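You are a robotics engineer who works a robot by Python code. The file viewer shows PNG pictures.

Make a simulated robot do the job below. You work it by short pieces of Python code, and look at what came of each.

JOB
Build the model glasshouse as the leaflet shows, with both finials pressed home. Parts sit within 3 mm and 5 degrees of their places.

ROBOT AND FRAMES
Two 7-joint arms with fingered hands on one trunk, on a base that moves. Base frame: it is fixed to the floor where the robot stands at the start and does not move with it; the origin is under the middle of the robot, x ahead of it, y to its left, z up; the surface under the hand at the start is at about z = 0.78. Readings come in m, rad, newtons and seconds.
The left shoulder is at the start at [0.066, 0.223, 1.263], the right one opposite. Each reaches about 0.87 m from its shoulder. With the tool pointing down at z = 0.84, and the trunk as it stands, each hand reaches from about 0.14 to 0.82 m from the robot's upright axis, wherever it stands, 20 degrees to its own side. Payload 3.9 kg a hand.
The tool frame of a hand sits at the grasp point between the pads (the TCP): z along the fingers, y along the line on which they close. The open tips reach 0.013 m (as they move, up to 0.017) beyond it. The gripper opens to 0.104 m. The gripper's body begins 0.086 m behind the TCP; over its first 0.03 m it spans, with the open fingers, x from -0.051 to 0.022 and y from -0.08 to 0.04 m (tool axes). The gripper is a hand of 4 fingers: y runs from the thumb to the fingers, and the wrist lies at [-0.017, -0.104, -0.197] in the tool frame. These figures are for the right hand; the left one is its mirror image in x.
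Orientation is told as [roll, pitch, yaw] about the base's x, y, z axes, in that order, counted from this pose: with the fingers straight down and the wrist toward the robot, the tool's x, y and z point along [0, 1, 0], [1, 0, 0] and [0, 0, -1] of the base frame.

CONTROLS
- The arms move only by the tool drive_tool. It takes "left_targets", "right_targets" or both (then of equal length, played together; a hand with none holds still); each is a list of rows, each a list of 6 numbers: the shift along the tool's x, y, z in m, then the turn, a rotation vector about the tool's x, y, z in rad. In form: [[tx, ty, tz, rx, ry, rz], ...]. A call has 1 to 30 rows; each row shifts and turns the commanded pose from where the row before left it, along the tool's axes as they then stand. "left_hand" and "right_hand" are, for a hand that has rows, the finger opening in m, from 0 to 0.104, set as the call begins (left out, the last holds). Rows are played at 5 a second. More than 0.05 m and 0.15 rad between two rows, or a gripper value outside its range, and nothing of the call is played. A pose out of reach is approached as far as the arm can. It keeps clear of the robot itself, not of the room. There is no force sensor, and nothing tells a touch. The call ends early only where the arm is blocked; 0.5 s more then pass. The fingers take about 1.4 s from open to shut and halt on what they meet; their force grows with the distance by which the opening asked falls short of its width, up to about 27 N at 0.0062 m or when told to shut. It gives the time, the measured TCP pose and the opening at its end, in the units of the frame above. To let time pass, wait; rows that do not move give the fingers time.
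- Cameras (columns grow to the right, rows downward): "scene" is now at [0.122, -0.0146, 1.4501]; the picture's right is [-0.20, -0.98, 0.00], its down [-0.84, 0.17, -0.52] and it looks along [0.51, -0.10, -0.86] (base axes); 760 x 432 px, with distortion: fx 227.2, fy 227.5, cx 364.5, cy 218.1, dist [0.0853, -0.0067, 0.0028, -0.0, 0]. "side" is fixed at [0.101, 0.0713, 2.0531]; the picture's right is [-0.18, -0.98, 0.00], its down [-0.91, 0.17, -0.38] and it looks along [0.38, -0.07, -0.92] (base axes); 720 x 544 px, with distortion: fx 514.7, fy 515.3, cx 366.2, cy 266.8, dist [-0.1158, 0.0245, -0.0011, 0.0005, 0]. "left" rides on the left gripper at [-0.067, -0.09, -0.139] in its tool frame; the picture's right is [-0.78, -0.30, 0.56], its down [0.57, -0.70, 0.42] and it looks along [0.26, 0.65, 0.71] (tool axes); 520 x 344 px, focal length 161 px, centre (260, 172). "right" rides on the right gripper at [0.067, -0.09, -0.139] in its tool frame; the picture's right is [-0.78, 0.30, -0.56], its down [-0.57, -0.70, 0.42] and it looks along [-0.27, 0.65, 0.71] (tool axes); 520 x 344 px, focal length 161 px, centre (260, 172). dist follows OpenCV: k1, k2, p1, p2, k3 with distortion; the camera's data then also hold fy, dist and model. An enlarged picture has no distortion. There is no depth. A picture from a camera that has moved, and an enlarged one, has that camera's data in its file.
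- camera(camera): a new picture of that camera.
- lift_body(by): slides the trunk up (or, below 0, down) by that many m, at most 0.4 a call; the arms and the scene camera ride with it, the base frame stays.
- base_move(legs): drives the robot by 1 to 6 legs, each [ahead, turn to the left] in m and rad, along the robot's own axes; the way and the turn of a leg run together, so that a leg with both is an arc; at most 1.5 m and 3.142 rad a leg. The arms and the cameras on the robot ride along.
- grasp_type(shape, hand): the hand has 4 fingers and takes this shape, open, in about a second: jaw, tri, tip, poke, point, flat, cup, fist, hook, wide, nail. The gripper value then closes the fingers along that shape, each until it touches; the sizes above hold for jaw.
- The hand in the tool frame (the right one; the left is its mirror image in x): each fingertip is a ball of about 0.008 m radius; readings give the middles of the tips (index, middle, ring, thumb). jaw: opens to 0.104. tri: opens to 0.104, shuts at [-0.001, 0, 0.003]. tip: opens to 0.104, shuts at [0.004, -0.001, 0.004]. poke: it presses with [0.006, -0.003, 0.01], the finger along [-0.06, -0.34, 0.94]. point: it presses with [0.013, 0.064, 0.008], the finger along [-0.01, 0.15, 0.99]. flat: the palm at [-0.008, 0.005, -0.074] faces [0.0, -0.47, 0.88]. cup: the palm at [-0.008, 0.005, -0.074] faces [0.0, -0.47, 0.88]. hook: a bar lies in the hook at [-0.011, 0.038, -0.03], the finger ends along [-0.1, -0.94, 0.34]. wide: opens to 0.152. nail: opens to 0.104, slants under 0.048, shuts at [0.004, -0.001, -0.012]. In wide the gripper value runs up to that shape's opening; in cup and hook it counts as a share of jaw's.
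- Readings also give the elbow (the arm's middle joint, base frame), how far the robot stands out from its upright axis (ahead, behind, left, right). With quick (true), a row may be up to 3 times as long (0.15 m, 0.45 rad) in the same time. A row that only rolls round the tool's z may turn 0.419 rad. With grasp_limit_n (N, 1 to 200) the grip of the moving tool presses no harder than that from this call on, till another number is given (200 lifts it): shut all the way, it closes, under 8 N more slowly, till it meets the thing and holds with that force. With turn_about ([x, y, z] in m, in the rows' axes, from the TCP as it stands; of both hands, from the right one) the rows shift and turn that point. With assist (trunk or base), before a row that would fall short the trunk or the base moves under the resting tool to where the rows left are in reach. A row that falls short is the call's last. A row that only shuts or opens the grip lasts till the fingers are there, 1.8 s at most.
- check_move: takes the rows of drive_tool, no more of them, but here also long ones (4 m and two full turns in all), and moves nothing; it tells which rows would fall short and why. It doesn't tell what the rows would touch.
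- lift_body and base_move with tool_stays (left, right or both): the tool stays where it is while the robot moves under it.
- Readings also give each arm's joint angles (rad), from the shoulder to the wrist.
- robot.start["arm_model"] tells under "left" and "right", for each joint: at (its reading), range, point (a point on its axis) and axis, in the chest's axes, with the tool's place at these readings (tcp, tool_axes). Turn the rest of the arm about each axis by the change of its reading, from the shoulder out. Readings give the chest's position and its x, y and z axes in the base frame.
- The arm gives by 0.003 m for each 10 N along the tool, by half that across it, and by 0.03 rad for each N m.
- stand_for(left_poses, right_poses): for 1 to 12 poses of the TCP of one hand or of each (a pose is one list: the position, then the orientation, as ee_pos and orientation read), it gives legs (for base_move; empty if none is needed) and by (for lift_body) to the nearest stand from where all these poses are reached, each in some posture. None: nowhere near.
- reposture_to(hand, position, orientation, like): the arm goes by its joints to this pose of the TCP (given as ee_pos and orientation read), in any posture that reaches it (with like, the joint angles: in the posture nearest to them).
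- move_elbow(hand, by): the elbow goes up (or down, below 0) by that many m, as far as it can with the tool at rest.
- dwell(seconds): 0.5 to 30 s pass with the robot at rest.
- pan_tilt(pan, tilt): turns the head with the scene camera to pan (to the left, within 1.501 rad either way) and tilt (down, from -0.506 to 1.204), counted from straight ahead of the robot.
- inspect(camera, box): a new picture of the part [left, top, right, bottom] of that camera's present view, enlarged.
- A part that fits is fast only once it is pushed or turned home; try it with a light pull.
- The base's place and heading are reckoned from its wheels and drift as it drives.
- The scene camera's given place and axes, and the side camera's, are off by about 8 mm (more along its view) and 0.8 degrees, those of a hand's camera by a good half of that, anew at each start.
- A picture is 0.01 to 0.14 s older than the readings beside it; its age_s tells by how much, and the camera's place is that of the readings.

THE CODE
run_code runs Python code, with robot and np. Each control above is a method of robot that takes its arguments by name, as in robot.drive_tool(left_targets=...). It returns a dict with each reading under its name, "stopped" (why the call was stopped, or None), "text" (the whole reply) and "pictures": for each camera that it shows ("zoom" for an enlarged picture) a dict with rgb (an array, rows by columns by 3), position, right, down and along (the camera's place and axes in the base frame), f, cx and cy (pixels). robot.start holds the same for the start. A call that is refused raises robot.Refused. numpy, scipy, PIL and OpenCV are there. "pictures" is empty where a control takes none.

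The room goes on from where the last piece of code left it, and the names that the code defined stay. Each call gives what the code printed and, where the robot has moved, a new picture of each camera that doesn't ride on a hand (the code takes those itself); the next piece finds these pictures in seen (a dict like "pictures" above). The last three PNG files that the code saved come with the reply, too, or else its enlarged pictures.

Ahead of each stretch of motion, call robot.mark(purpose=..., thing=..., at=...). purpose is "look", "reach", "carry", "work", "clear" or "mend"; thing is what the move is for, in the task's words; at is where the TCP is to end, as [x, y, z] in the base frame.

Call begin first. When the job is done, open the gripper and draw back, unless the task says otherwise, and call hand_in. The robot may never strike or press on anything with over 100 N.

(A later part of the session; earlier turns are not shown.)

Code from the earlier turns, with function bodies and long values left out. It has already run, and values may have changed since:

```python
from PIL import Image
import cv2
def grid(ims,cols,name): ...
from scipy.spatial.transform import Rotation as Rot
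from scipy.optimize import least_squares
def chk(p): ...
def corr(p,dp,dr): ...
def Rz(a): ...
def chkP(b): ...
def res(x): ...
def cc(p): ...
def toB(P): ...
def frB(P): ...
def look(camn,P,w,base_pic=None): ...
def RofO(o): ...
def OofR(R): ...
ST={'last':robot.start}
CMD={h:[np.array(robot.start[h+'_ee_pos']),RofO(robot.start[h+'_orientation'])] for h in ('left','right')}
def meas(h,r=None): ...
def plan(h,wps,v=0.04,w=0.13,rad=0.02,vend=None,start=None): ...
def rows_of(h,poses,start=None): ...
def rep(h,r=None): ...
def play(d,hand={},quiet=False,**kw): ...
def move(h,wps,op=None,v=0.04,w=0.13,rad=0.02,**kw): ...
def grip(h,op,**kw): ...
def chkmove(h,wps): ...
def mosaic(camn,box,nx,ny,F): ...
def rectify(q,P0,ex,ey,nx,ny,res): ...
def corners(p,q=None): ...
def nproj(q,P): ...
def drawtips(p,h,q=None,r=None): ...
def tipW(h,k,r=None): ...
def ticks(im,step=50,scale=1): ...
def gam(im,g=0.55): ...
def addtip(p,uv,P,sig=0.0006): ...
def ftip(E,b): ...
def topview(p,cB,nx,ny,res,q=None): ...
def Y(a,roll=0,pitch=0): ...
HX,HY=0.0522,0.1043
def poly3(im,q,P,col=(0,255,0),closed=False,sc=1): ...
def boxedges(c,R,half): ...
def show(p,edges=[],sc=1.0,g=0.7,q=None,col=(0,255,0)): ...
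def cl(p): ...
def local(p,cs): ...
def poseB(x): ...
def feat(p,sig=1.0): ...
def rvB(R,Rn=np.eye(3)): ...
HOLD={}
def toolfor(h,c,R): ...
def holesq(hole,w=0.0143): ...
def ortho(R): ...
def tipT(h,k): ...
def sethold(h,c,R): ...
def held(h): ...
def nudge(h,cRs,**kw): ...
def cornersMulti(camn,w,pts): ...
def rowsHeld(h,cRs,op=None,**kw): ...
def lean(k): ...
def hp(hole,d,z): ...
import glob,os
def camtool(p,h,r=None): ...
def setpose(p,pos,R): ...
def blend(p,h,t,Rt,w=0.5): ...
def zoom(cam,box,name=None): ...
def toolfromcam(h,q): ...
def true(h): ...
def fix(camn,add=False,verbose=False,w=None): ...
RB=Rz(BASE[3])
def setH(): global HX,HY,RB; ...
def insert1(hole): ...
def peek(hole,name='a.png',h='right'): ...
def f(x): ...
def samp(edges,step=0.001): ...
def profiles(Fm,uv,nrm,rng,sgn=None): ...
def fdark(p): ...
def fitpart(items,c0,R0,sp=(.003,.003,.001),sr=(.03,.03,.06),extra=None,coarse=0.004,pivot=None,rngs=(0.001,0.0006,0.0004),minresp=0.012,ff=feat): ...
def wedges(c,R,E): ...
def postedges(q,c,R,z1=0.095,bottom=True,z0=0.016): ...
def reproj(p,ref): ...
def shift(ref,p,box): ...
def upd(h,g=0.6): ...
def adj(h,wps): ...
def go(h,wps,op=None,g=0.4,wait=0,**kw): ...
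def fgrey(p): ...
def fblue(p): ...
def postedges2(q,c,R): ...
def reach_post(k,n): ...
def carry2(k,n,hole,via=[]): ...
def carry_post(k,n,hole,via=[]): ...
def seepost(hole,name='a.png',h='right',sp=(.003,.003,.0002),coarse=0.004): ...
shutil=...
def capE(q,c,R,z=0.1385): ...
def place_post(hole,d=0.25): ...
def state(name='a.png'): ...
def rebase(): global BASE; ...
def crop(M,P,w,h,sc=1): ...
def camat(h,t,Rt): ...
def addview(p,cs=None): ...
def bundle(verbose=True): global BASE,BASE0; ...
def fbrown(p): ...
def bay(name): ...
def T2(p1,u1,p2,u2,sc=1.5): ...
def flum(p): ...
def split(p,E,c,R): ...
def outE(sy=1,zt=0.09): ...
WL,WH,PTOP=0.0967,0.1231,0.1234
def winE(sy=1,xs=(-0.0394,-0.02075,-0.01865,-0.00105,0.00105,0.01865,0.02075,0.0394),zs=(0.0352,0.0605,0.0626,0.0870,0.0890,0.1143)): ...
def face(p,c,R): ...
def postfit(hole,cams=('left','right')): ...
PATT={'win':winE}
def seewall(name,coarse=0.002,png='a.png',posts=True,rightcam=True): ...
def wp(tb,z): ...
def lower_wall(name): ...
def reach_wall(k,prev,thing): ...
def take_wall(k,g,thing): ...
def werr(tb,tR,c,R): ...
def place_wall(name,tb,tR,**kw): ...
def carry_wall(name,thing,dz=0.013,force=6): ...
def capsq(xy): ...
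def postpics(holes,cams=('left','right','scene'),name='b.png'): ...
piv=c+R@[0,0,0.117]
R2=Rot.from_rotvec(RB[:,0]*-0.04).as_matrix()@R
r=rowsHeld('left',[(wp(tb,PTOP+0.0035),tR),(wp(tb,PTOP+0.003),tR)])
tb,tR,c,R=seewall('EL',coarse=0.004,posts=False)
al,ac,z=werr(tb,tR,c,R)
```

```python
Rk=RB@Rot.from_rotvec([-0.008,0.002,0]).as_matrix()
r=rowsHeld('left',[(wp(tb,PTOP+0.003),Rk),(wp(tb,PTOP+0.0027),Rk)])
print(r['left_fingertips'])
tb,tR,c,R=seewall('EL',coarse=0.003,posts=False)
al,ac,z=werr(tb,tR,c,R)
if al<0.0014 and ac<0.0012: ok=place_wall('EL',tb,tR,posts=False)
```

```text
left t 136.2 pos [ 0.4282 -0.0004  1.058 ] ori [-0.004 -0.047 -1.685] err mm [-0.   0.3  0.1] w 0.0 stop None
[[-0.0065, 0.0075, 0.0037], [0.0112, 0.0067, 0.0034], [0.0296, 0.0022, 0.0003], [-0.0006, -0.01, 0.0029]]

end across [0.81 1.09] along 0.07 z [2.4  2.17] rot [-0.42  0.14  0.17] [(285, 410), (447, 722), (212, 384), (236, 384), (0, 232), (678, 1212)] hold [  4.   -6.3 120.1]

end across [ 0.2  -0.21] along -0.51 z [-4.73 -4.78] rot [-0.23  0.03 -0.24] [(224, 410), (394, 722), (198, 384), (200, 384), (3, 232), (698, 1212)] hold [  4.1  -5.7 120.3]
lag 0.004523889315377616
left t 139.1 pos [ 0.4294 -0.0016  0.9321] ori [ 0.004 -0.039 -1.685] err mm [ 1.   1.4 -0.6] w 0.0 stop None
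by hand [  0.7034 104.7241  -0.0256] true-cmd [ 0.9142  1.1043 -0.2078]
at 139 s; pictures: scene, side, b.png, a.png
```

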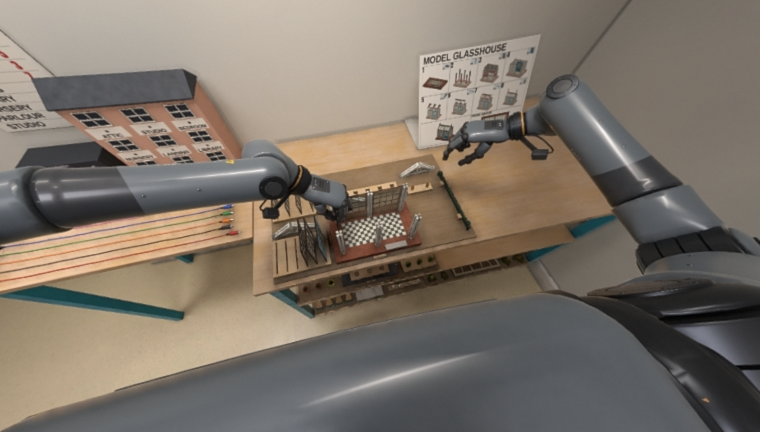

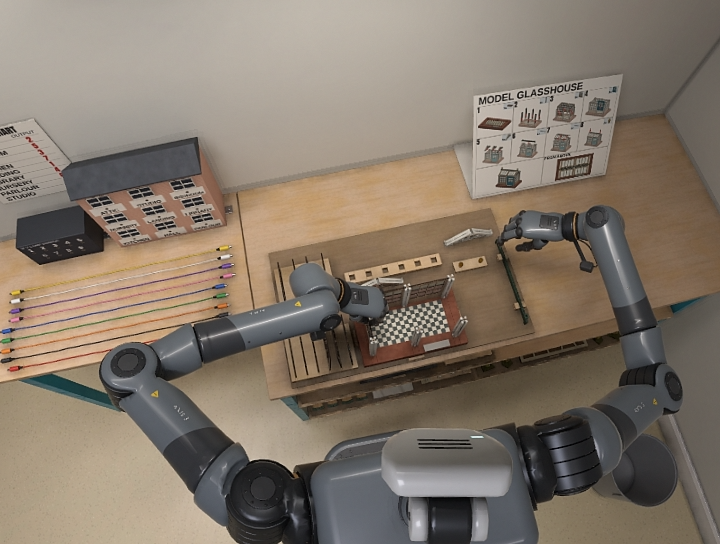

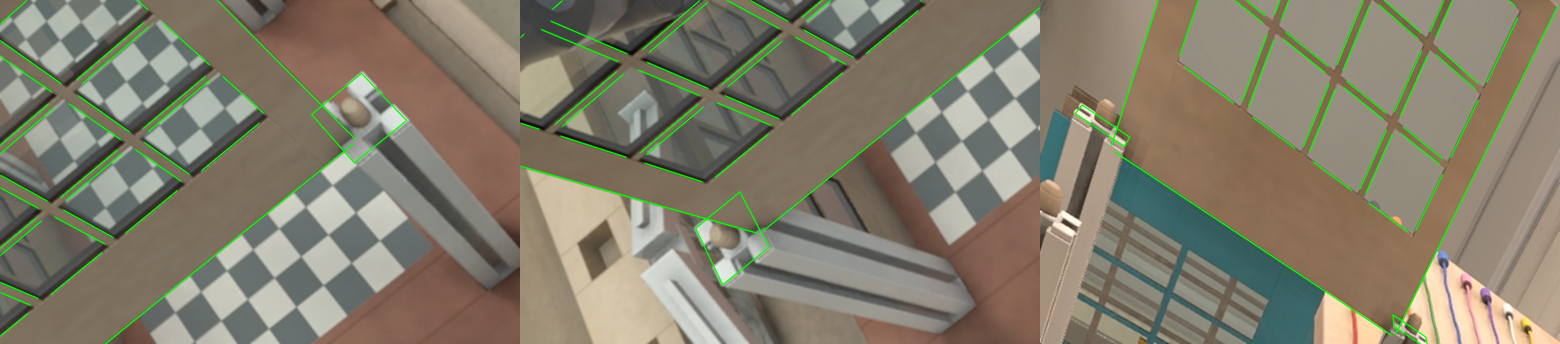

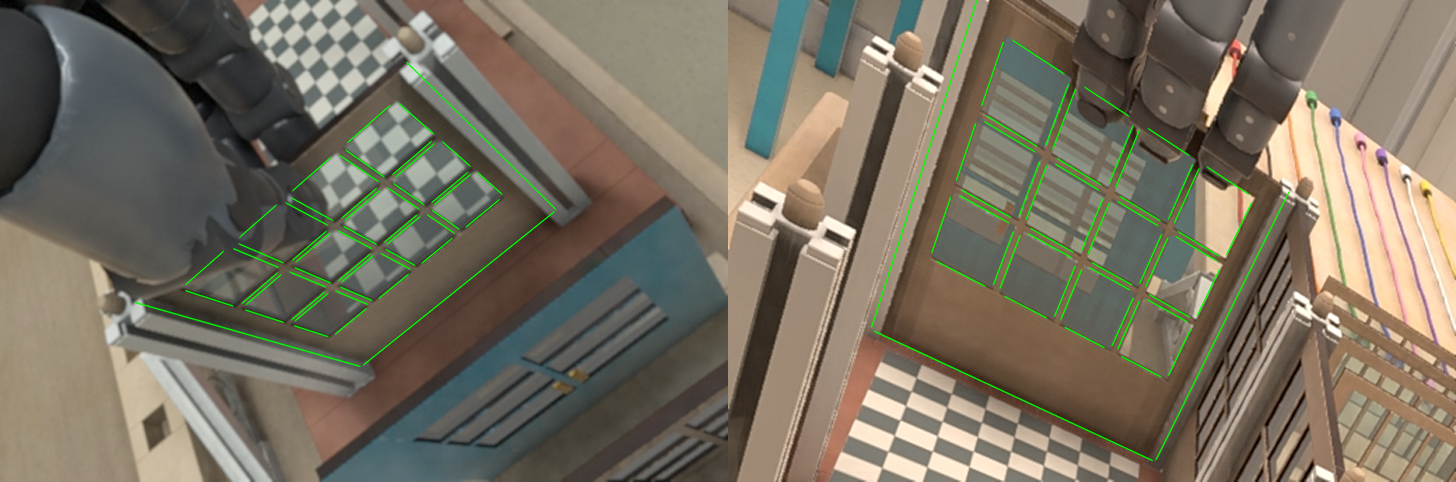

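```python
HW=(HOLD['left'][0].copy(),HOLD['left'][1].copy())
g=reach_wall(3,'wall 3','wall 4');shutil.copy('a.png','b.png')
```

```text
left t 142.4 pos [0.4037 0.105  0.9396] ori [-0.001 -0.031 -1.613] err mm [0.4 1.2 1.1] w 0.0087 stop None
top [-21.397  207.9092 105.4488] bottom [-21.1635 215.7948 -17.3982] [(340, 410), (484, 646)]
at 142 s; pictures: scene, side, a.png, b.png
```

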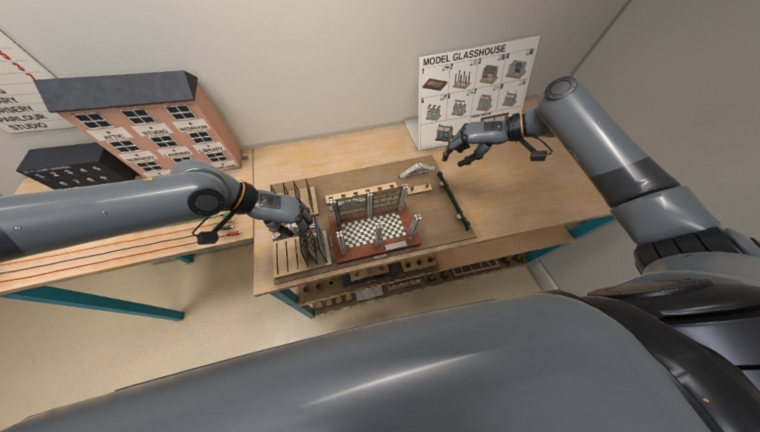

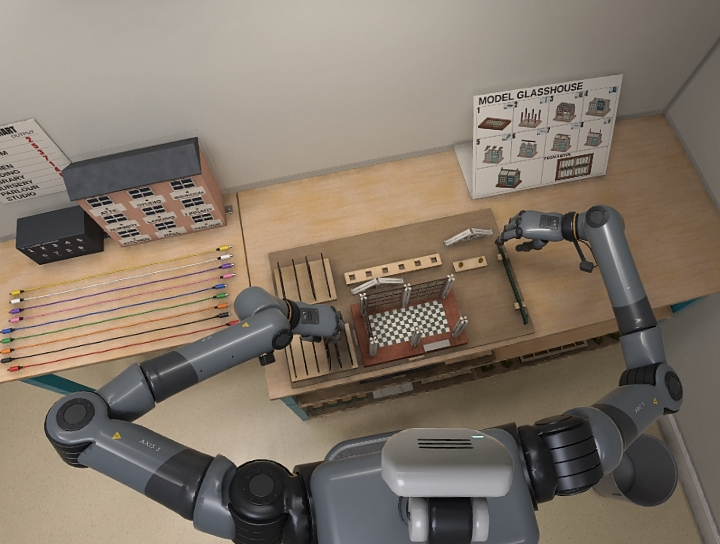

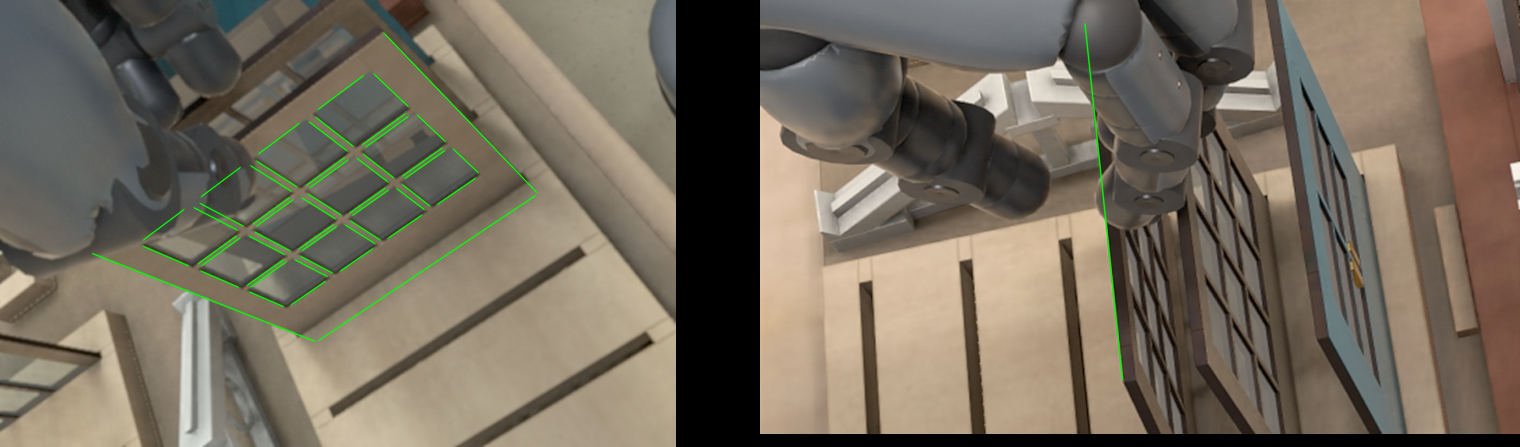

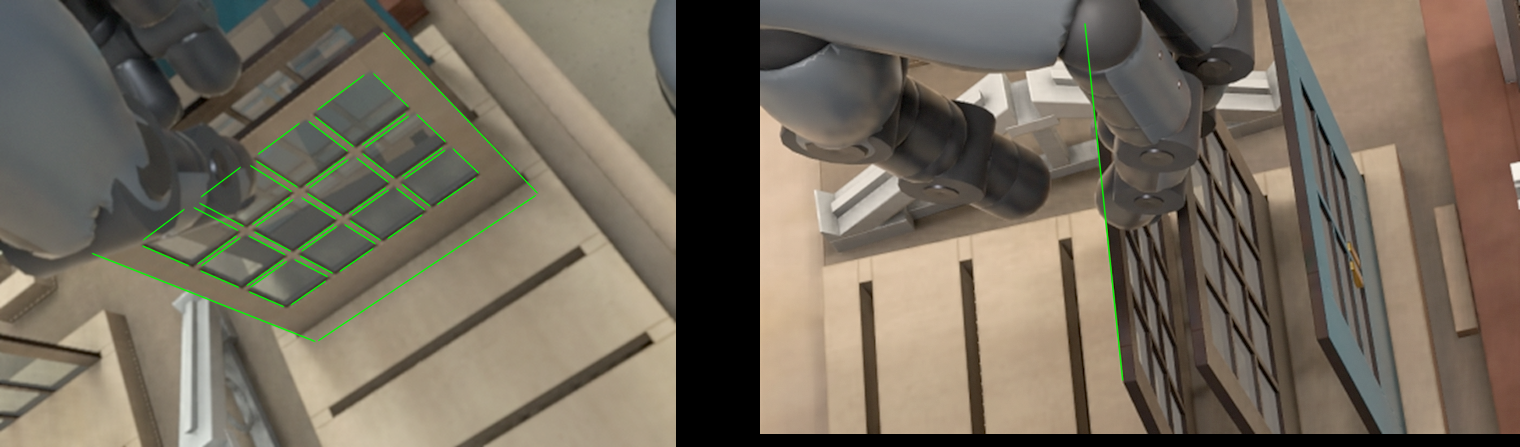

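```python
os.remove('b.png')
take_wall(3,g,'wall 4')
r=carry_wall('NL','wall 4',dz=0.012)
if r:
    print(r['left_fingertips'],r['chest position']);tb,tR,c,R=seewall('NL',coarse=0.005,posts=False);fix('scene');postpics([(-HX,0),(-HX,HY)])
```

```text
left t 144.6 pos [0.4032 0.1063 0.9112] ori [-0.002 -0.035 -1.607] err mm [-0.   1.8 -1.5] w 0.0006 stop None
[[-0.0063, 0.0077, 0.0038], [0.0114, 0.0082, 0.0034], [0.0299, 0.0054, 0.0006], [-0.0003, -0.0078, 0.0032]]
in rack [-21.7371 214.9242 -17.7401] [1.0762 0.4689 0.264 ] [(336, 410), (407, 646)] hold [  3.1871  -7.5544 117.9027]
left hand would fall short: row 2, 3 (row 2: joint 4, 5 at its end (1 is at the shoulder); short by 0.083 m and 0.75 rad; another posture of the arm reaches the last pose; with assist the robot looks for a place from which the rows are in reach)
left fingertips at the last pose, as now bent (base frame): [[0.393, -0.067, 1.063], [0.395, -0.049, 1.064], [0.394, -0.03, 1.066], [0.378, -0.058, 1.063]]
at 145 s; pictures: scene, side, 1746_zoom.png, 1748_zoom.png, 1750_zoom.png
```

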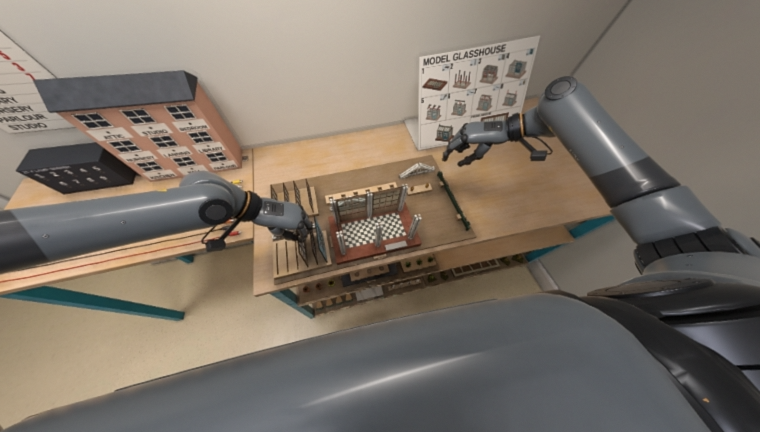

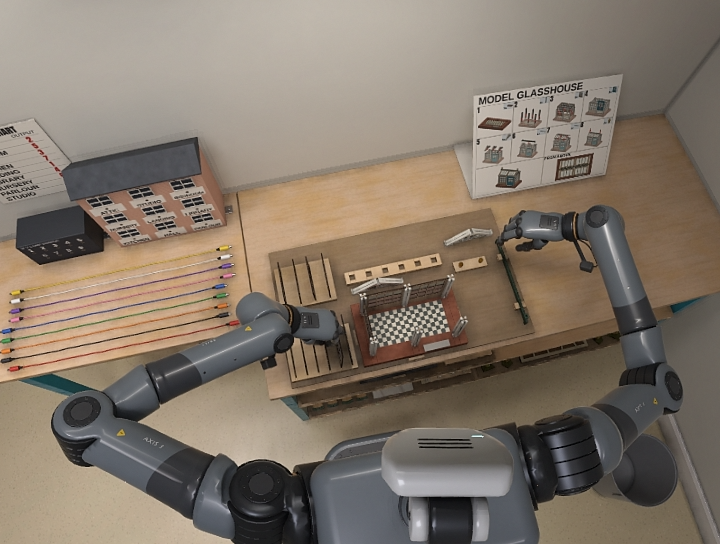

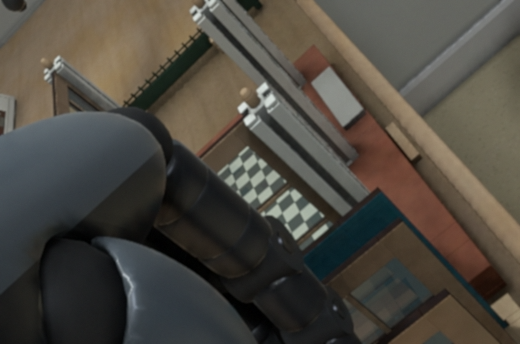

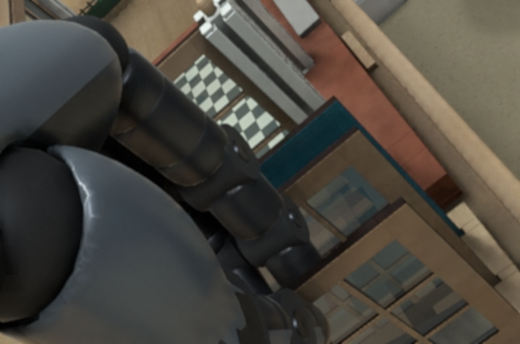

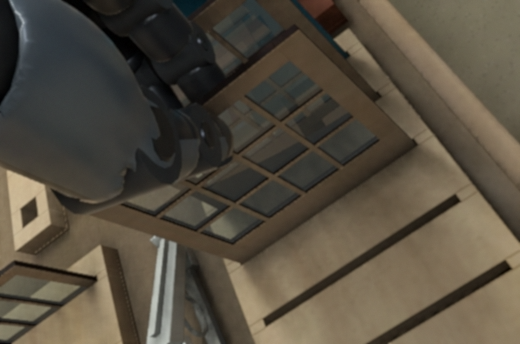

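```python
print(ST['last']['left_joint angles'],ST['last']['left_elbow'],ST['last']['chest position'])
AM=robot.start['arm_model']
def fk(h,q):
    m=AM[h];T=np.eye(4);pts=[]
    for k in range(7):
        a=np.array(m['axis'][k]);a/=np.linalg.norm(a);p=np.array(m['point'][k]);Rk=Rot.from_rotvec(a*(q[k]-m['at'][k])).as_matrix()
        pts.append((T@np.r_[p,1])[:3]);A=np.eye(4);A[:3,:3]=Rk;A[:3,3]=p-Rk@p;T=T@A
    ch=np.array(ST['last']['chest position'])
    return (T@np.r_[m['tcp'],1])[:3]+ch,T[:3,:3]@np.array(m['tool_axes']).T,np.array(pts)+ch
def ik(h,t,R,q0,ez=None,wq=0.01):
    lo,hi=np.array(AM[h]['range']).T
    def f(q):
        p,Q,pts=fk(h,q);return np.r_[(p-t)*100,Rot.from_matrix(Q@R.T).as_rotvec()*20,(q-q0)*wq,[] if ez is None else [(pts[3][2]-ez)*5]]
    s=least_squares(f,np.clip(q0,lo+1e-3,hi-1e-3),bounds=(lo,hi));p,Q,pts=fk(h,s.x)
    return s.x,np.linalg.norm(p-t),pts[3]
q0=np.array(ST['last']['left_joint angles']);print(fk('left',q0)[0])
t0,R0t=true('left')
for nm in ('NL','NR'):
    b,Rw=bay(nm);t1,R1t=toolfor('left',frB([*b,PTOP+0.03]),Rw)
    for ez in (1.0,1.08,1.15,1.22,1.3):
        q,e,el=ik('left',t1,R1t,np.array([0.5,0.8,0.3,2.3,1.5,-1.5,0]),ez);print(nm,ez,np.round(q,2),round(e,4),el)
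b,Rw=bay('NL');t1,R1t=toolfor('left',frB([*b,PTOP+0.012]),Rw);top=t0.copy();top[2]=t1[2]+0.02
def tryp(W):
    ps=plan('left',W,v=0.04,w=0.12,rad=0.022);rr=robot.check_move(left_targets=rows_of('left',ps[:30]));print(len(ps),rr['text'].split('\n')[0][:230])
tryp([(top,R0t),(t1+[0,0,0.02],R1t),(t1,R1t)])
tryp([(top,R0t),(t1+[0.07,0.03,0.02],R1t),(t1+[0,0,0.015],R1t),(t1,R1t)])
t2,R2t=toolfor('left',frB([*b,PTOP+0.012]),Rw@Rz(np.pi))
tryp([(top,R0t),(t2+[0,0,0.02],R2t),(t2,R2t)])
```

```text
[1.023, 1.342, -1.436, 2.265, 1.703, -0.611, -0.702] [0.2347, 0.4702, 1.2622] [0.0003, -0.0001, 1.2642]
[0.4041 0.1049 0.9124]
NL 1.0 [ 1.01  0.48 -1.18  2.42  0.49 -2.01  1.62] 0.0007 [0.3386 0.2874 1.1434]
NL 1.08 [ 1.02  0.49 -1.18  2.42  0.5  -2.01  1.63] 0.0003 [0.3402 0.2874 1.1465]
NL 1.15 [ 1.03  0.49 -1.19  2.42  0.51 -2.01  1.64] 0.0 [0.3419 0.2876 1.15  ]
NL 1.22 [ 1.25  0.62 -1.3   2.45  0.7  -1.87  1.82] 0.0 [0.3617 0.3034 1.22  ]
NL 1.3 [ 1.52  0.72 -1.45  2.48  0.85 -1.68  1.98] 0.0 [0.3667 0.3066 1.3   ]
NR 1.0 [ 1.12  0.14 -1.21  2.06  0.46 -2.01  1.63] 0.0007 [0.347  0.1832 1.1471]
NR 1.08 [ 1.13  0.15 -1.21  2.06  0.48 -2.01  1.64] 0.0003 [0.3484 0.1832 1.15  ]
NR 1.15 [ 1.14  0.15 -1.22  2.06  0.49 -2.01  1.65] 0.0 [0.3496 0.1832 1.1525]
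NR 1.22 [ 1.37  0.27 -1.31  2.11  0.72 -1.88  1.84] 0.0 [0.3739 0.1967 1.22  ]
NR 1.3 [ 1.62  0.36 -1.43  2.14  0.92 -1.7   2.01] 0.0 [0.3805 0.1995 1.3   ]
20 every row is in reach
21 every row is in reach
21 every row is in reach
at 145 s; pictures: scene, side
```

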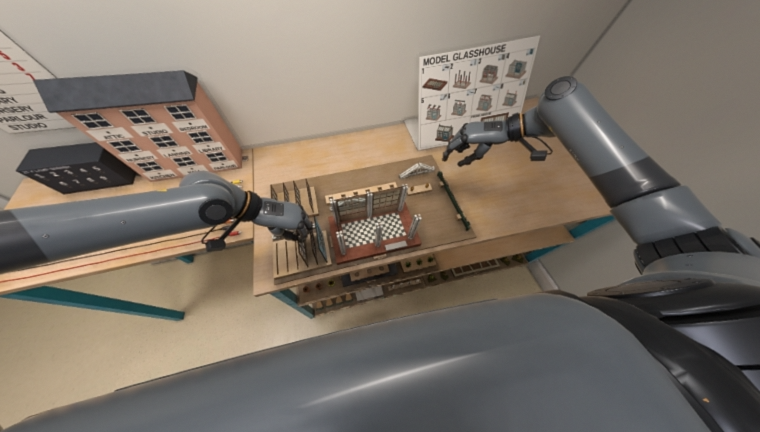

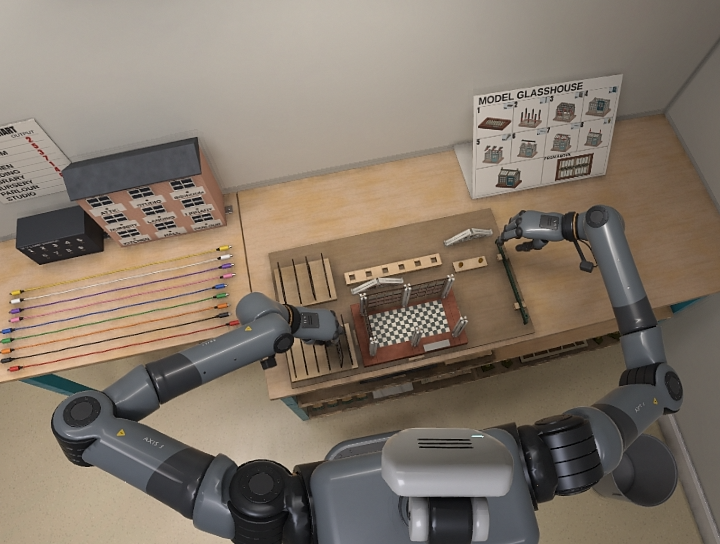

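```python
def carry_wall(name,thing,dz=0.013,force=6,sethw=True,bulge=0.0):
    b,Rw=bay(name);t0,R0t=true('left')
    if sethw: HOLD['left']=(np.array([HOLD['left'][0][0]+0.0005,-0.007,HOLD['left'][0][2]+0.0007]),Rot.concatenate([Rot.from_matrix(HW[1]),Rot.from_matrix(HOLD['left'][1])]).mean([3,1]).as_matrix())
    t1,R1t=toolfor('left',frB([*b,PTOP+dz]),Rw)
    top=t0.copy();top[2]=t1[2]+0.024
    W=[(top,R0t),(t1+[bulge,0,0.024],R1t),(t1,R1t)]
    ps=plan('left',adj('left',W),v=0.04,w=0.11,rad=0.02)
    rr=robot.check_move(left_targets=rows_of('left',ps[:30]))
    if 'every row' not in rr['text']: print(rr['text']);return
    robot.mark(purpose='carry',thing=thing,at=toolfor('left',frB([*b,0]),Rw)[0].tolist())
    return play({'left':ps},grasp_limit_n=force)
r=carry_wall('NL','wall 4',dz=0.012,sethw=False,bulge=0.01)
if r:
    print(r['left_fingertips'],r['left_joint angles'],r['chest position']);tb,tR,c,R=seewall('NL',coarse=0.005,posts=False);fix('scene');postpics([(-HX,0),(-HX,HY)],('left','right'))
```

```text
left t 149.9 pos [ 0.3856 -0.0592  1.0656] ori [ 0.002 -0.042 -0.101] err mm [1.6 1.5 0.1] w 0.0 stop None
[[-0.0063, 0.0077, 0.0038], [0.0115, 0.0073, 0.0029], [0.0296, 0.0042, 0.0008], [-0.0003, -0.0078, 0.0032]] [0.974, 0.475, -1.213, 2.402, 0.431, -1.997, 1.607] [-0.0004, 0.0003, 1.2608]

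end across [-7.71 -7.02] along -0.76 z [11.18 10.92] rot [-2.15  0.15  0.41] [(248, 410), (380, 722), (158, 384), (242, 384), (116, 218), (186, 406)] hold [  3.7  -1.5 119.2]
at 150 s; pictures: scene, side, a.png, b.png
```

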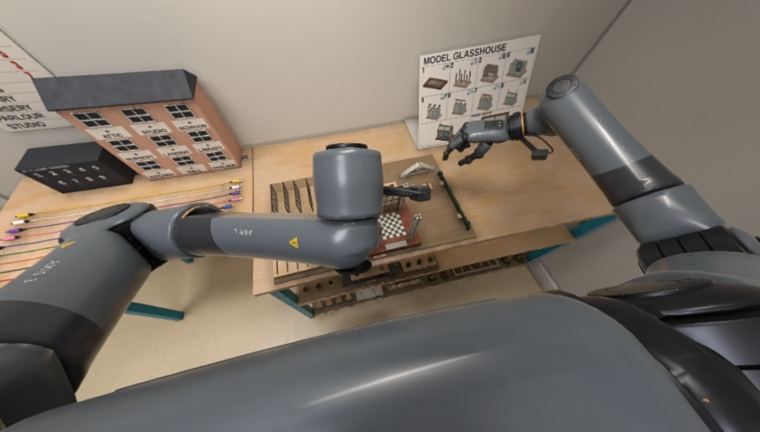

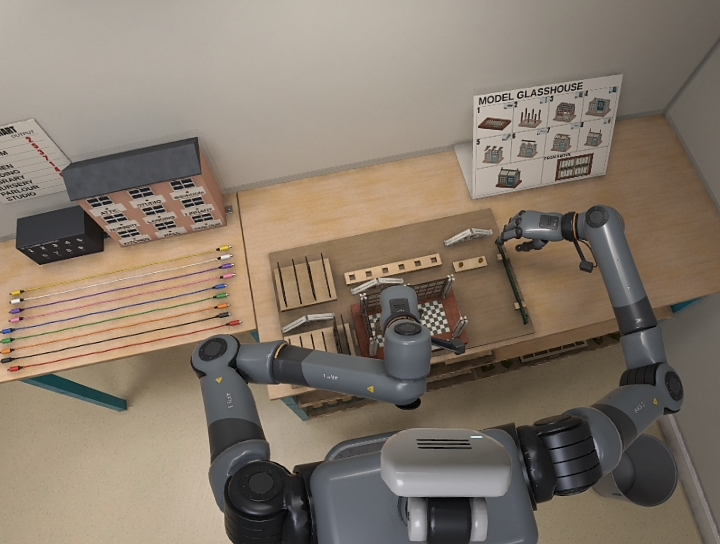

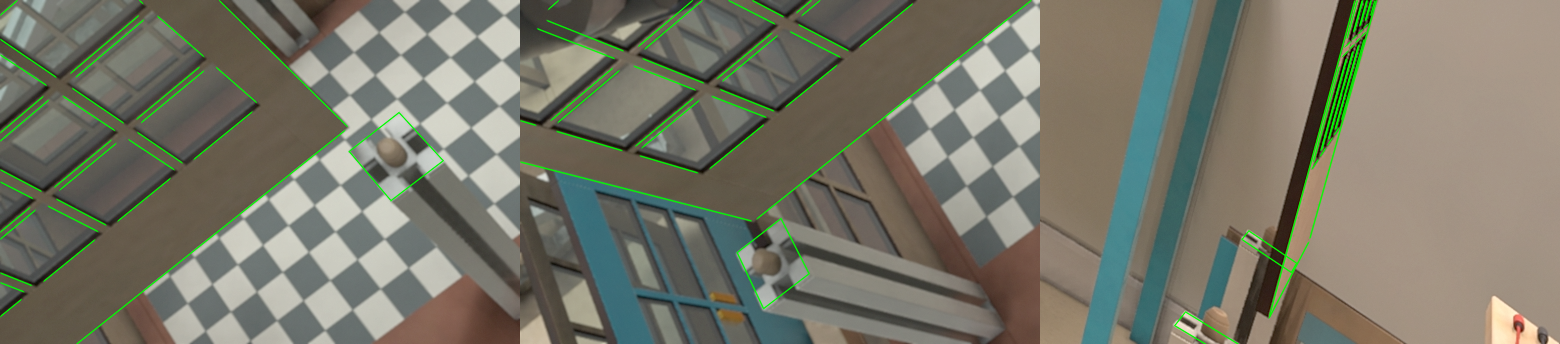

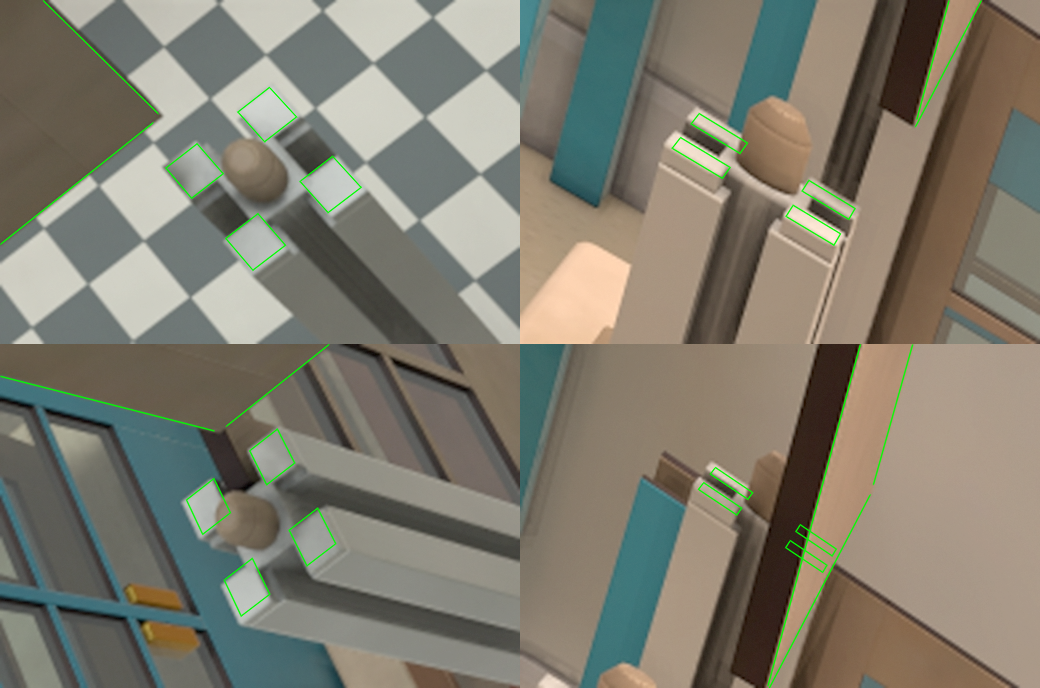

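```python
def place_wall(name,tb,tR,**kw):
    c,R=held('left');z=toB(c)[2]-PTOP
    if z>0.006:
        r=nudge('left',[(wp(tb,PTOP+max(0.009,z-0.001)),tR),(wp(tb,PTOP+0.0035),tR)],v=0.004,w=0.04,rad=0.001,quiet=True)
        tb,tR,c,R=seewall(name,coarse=0.003,**kw)
    al,ac,z=werr(tb,tR,c,R)
    if al>0.0014 or ac>0.0012:
        r=rowsHeld('left',[(wp(tb,PTOP+max(z,0.003)),tR),(wp(tb,PTOP+0.0027),tR)],quiet=True)
        tb,tR,c,R=seewall(name,coarse=0.003,**kw);al,ac,z=werr(tb,tR,c,R)
        if al>0.0014 or ac>0.0012: print('not lined up');return False
    z0=(true('left')[0]-CMD['left'][0])[2];h0=HOLD['left'][0].copy()
    r=rowsHeld('left',[(wp(tb,PTOP+z_),tR) for z_ in (0.0018,0.0003,-0.0018,-0.0045)],quiet=True)
    tb2,tR2,c,R=seewall(name,coarse=0.002,**kw);lag=(true('left')[0]-CMD['left'][0])[2]-z0;print('lag',lag*1e3)
    zz=max(toB(c+R@[s_*WL/2,0,0])[2] for s_ in(-1,1))-PTOP
    if zz>-0.003 or werr(tb2,tR2,c,R)[1]>0.001: print('not in');return False
    shutil.copy('a.png','b.png');lower_wall(name);return True
ok=place_wall('NL',tb,tR,posts=False)
```

```text
end across [-0.74 -0.26] along -0.63 z [2.88 2.5 ] rot [-0.02  0.23  0.28] [(204, 410), (353, 722), (194, 384), (210, 384), (126, 218), (212, 406)] hold [  3.4  -1.5 119.1]

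end across [0.28 1.87] along 1.27 z [-5.36 -3.72] rot [ 0.11 -0.97  0.94] [(194, 410), (350, 722), (218, 384), (218, 384), (114, 218), (196, 406)] hold [  5.8  -1.9 119.2]
lag 0.10106478346583181
not in
at 152 s; pictures: scene, side, a.png
```

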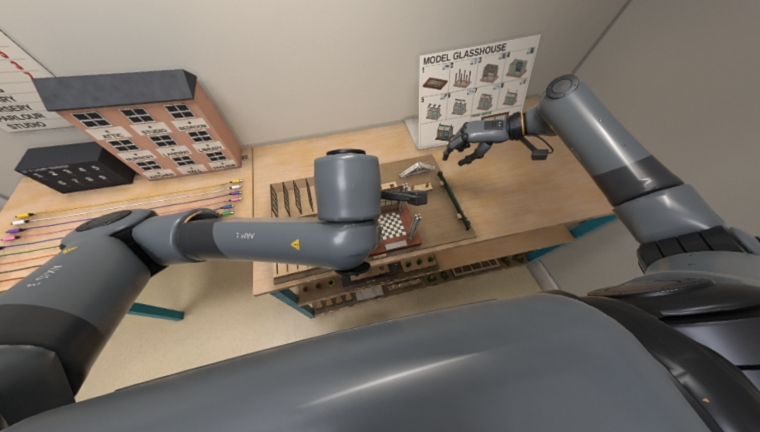

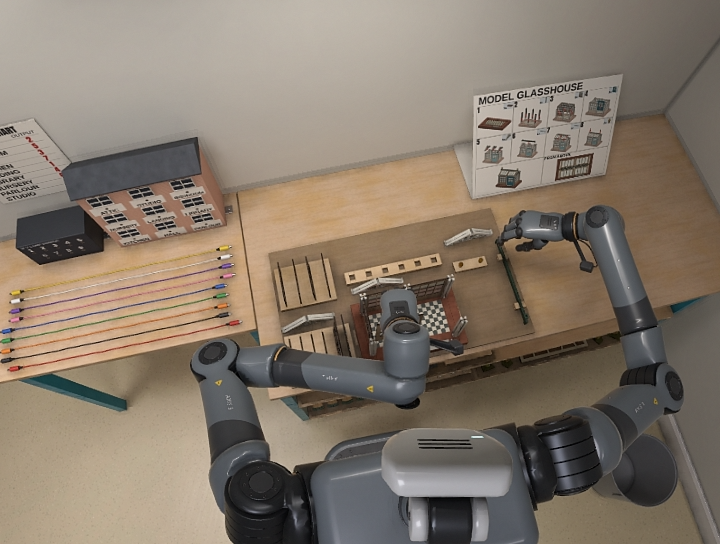

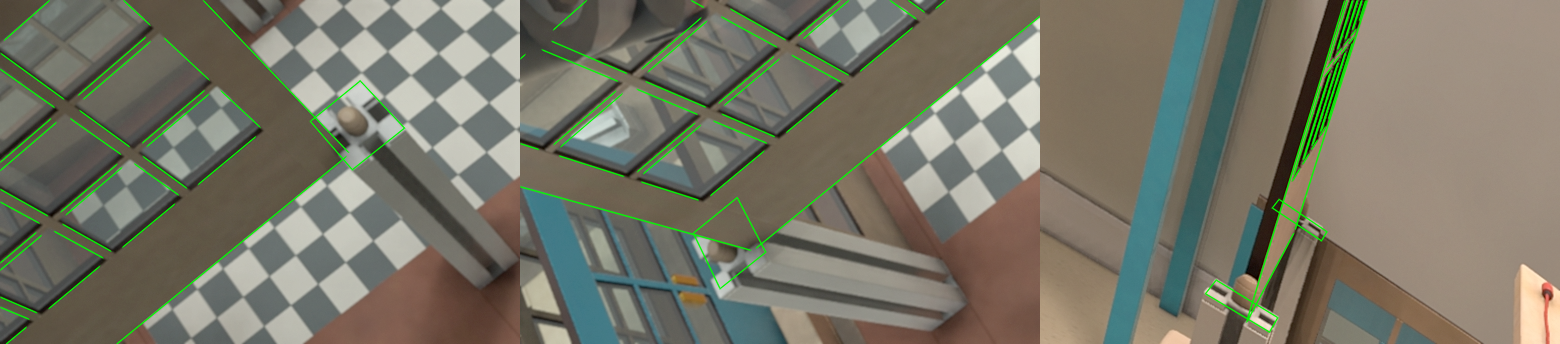

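```python
print(ST['last']['left_fingertips']);postpics([(-HX,0),(-HX,HY)],('left','right'))
```

```text
[[-0.0084, 0.0097, 0.0039], [0.0115, 0.0073, 0.0029], [0.0294, 0.0028, 0.0003], [-0.0003, -0.0078, 0.0032]]
at 152 s; pictures: b.png
```

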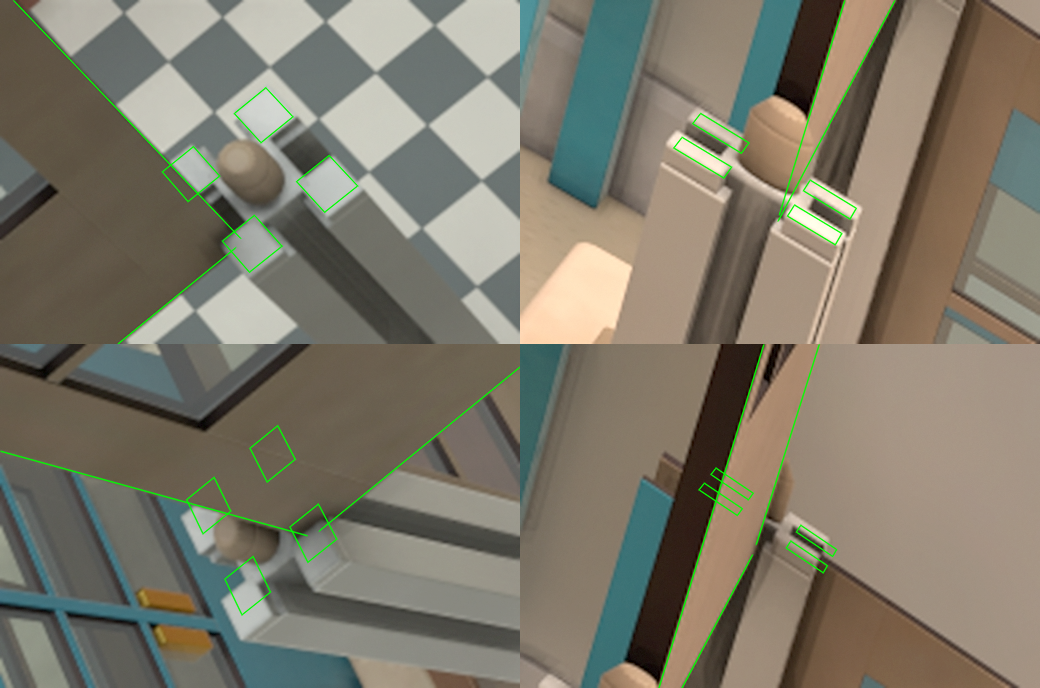

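```python
def lower_wall(name):
    b,Rw=bay(name);c,R=held('left')
    r=nudge('left',[(wp(b,0.105),Rw),(wp(b,0.0002),Rw)],v=0.024,rad=0.006)
    fix('left');c,R=held('left');print('by hand',toB(c)*1e3,'true-cmd',(true('left')[0]-CMD['left'][0])*1e3)
    c0=wp(b,0);a=look('left',c0+[0,0,0.07],170);b1=look('right',c0+[0,0,0.07],110)
    grid([show(p,wedges(c0,Rw,outE(face(p,c0,Rw),WH)+PATT['win'](face(p,c0,Rw))),1.4,q=cl(p)) for p in (a,b1)],2,'a.png')
lower_wall('NL');os.remove('b.png')
```

```text
left t 153.9 pos [ 0.3817 -0.0598  0.932 ] ori [-0.013 -0.003 -0.122] err mm [ 0.4 -0.3 -0.3] w 0.0 stop None
by hand [-52.9084  53.3695   0.5896] true-cmd [ 1.8504  0.3497 -0.3869]
at 154 s; pictures: scene, side, a.png
```

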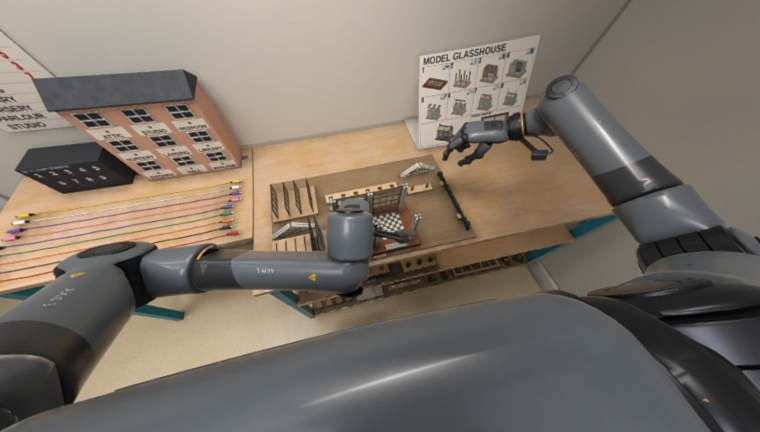

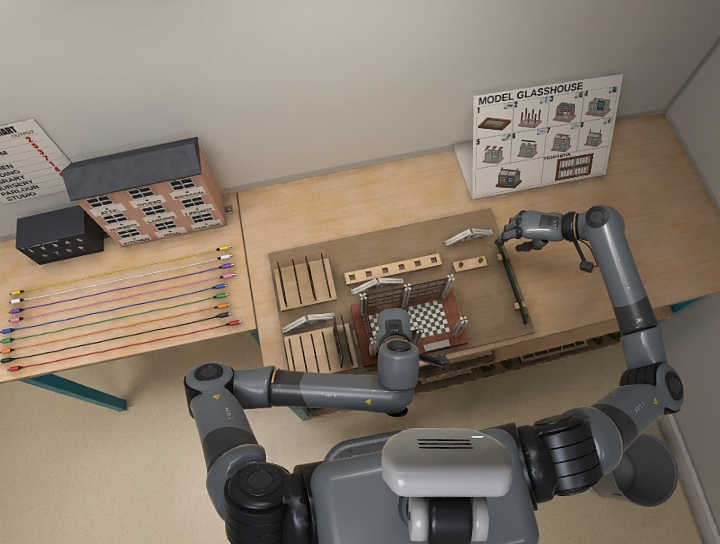

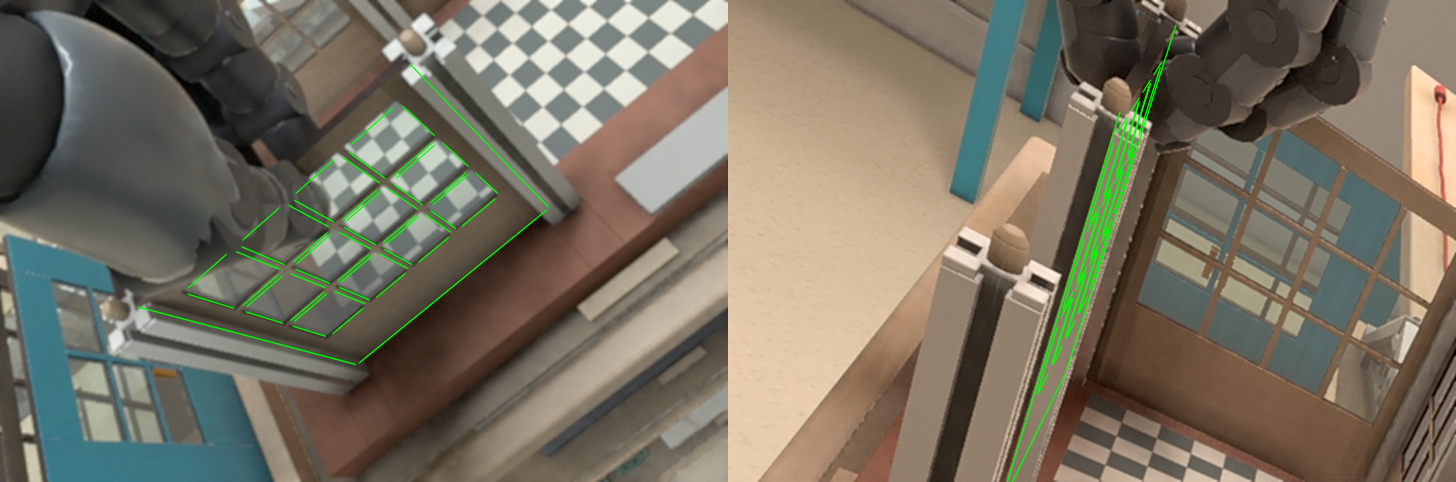

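```python
t,Rt=true('left');p=look('right',t+[0,0,0.03],110)
im=rectify(cl(p),t+Rt@[0.0,0,-0.04],Rt[:,1],Rt[:,2],750,600,0.0002)
im=ticks(gam(im,.6),50);cv2.circle(im,(375,500),3,(0,0,255),-1)
# ticks every 10 mm; TCP at (375,500)
Image.fromarray(im).save('b.png')
```

```text
at 154 s; pictures: b.png
```

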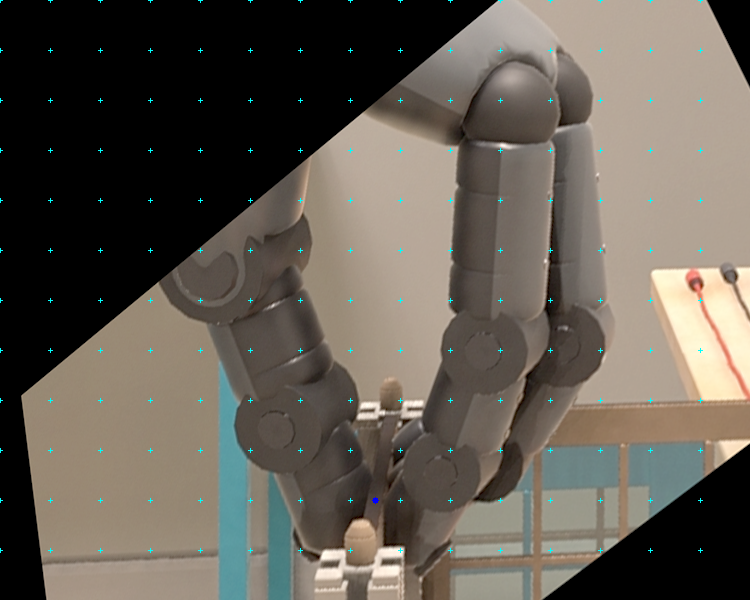

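```python
os.remove('b.png')
HW=(HOLD['left'][0].copy(),HOLD['left'][1].copy())
g=reach_wall(4,'wall 4','wall 5')
```

```text
left t 159.0 pos [0.4058 0.0776 0.9381] ori [ 0.003 -0.042 -1.606] err mm [1.1 0.2 0.1] w 0.0115 stop None
top [-21.2746 179.7416 105.1681] bottom [-21.2292 187.5597 -17.6834] [(311, 410), (440, 646)]
at 159 s; pictures: scene, side, a.png
```

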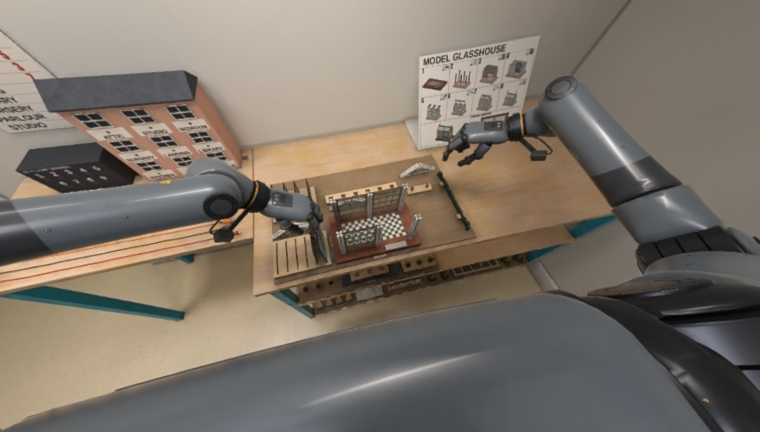

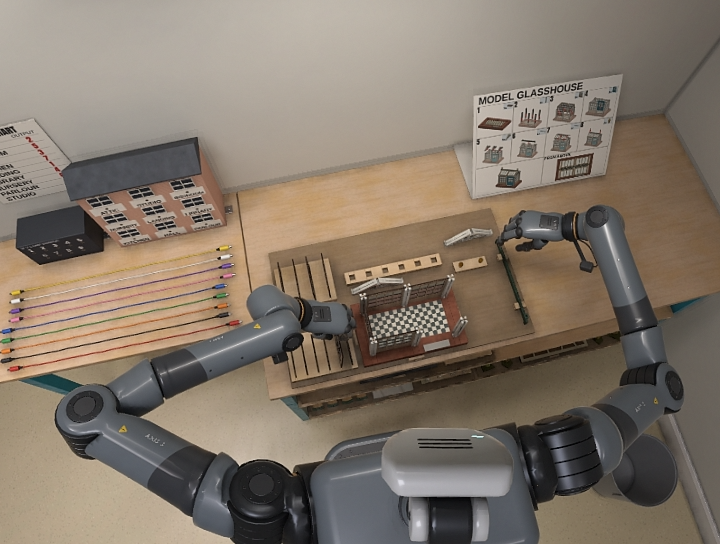

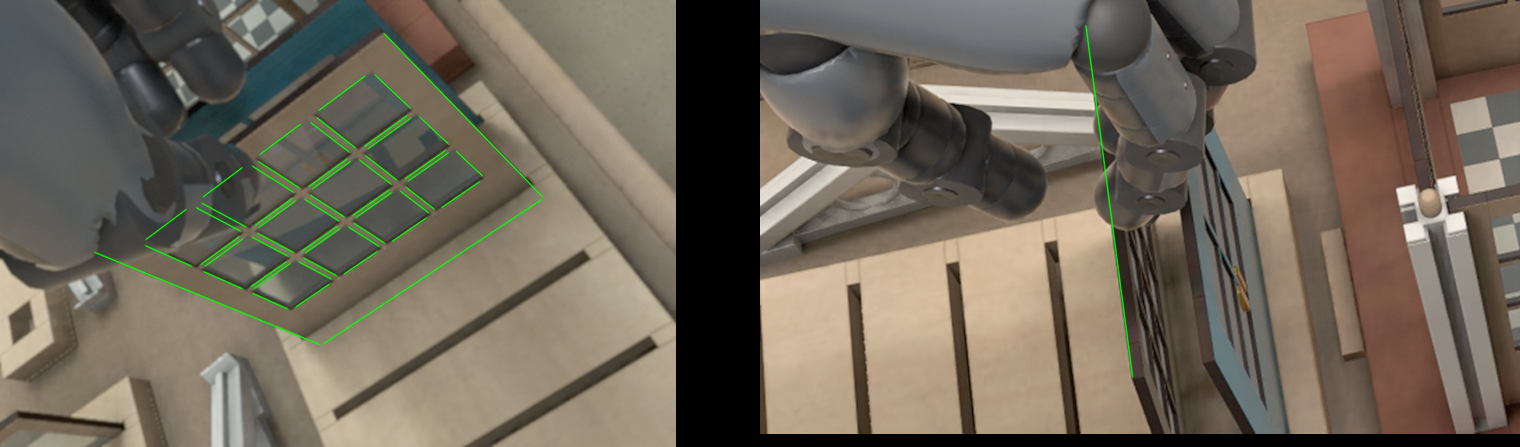

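```python
take_wall(4,g,'wall 5')
HOLD['left']=(HOLD['left'][0]+[0,0.003,0.001],HOLD['left'][1])
r=carry_wall('ER','wall 5',dz=0.012,sethw=False)
if r:
    print(r['left_fingertips'],r['left_joint angles']);tb,tR,c,R=seewall('ER',coarse=0.006,posts=False);fix('scene');postpics([(-HX,-HY),(HX,-HY)],('left','right'))
```

```text
left t 161.6 pos [0.4044 0.075  0.9181] ori [ 0.007 -0.043 -1.61 ] err mm [-0.3 -1.7  5.3] w 0.0015 stop None
[[-0.0065, 0.0085, 0.0038], [0.0105, 0.0075, 0.0026], [0.0299, 0.0045, 0.001], [0.0003, -0.0088, 0.0017]]
left 23 fix mm/mrad [ 0.1  0.9 -0.5 -1.7 -1.5 -0.3] rms 0.3
in rack [-22.2306 187.0889 -17.3567] [1.7002 0.3097 0.1979] [(327, 410), (421, 646)] hold [  1.3281  -9.5938 122.7973]
left t 165.1 pos [ 0.4384 -0.2083  1.0693] ori [ 0.013 -0.065 -1.617] err mm [ 0.3  0.9 -1.4] w 0.001 stop None
[[-0.0065, 0.0085, 0.0038], [0.0105, 0.0075, 0.0026], [0.0294, 0.0034, -0.0003], [0.0001, -0.0089, 0.003]] [1.552, 0.522, -1.363, 1.827, 1.59, -0.761, -0.014]

end across [6.11 9.65] along -0.14 z [11.16 10.61] rot [2.18 0.37 2.09] [(390, 410), (356, 722), (130, 384), (208, 384), (123, 294), (296, 1150)] hold [  0.8 -13.4 123.1]
at 165 s; pictures: scene, side, a.png, b.png
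```

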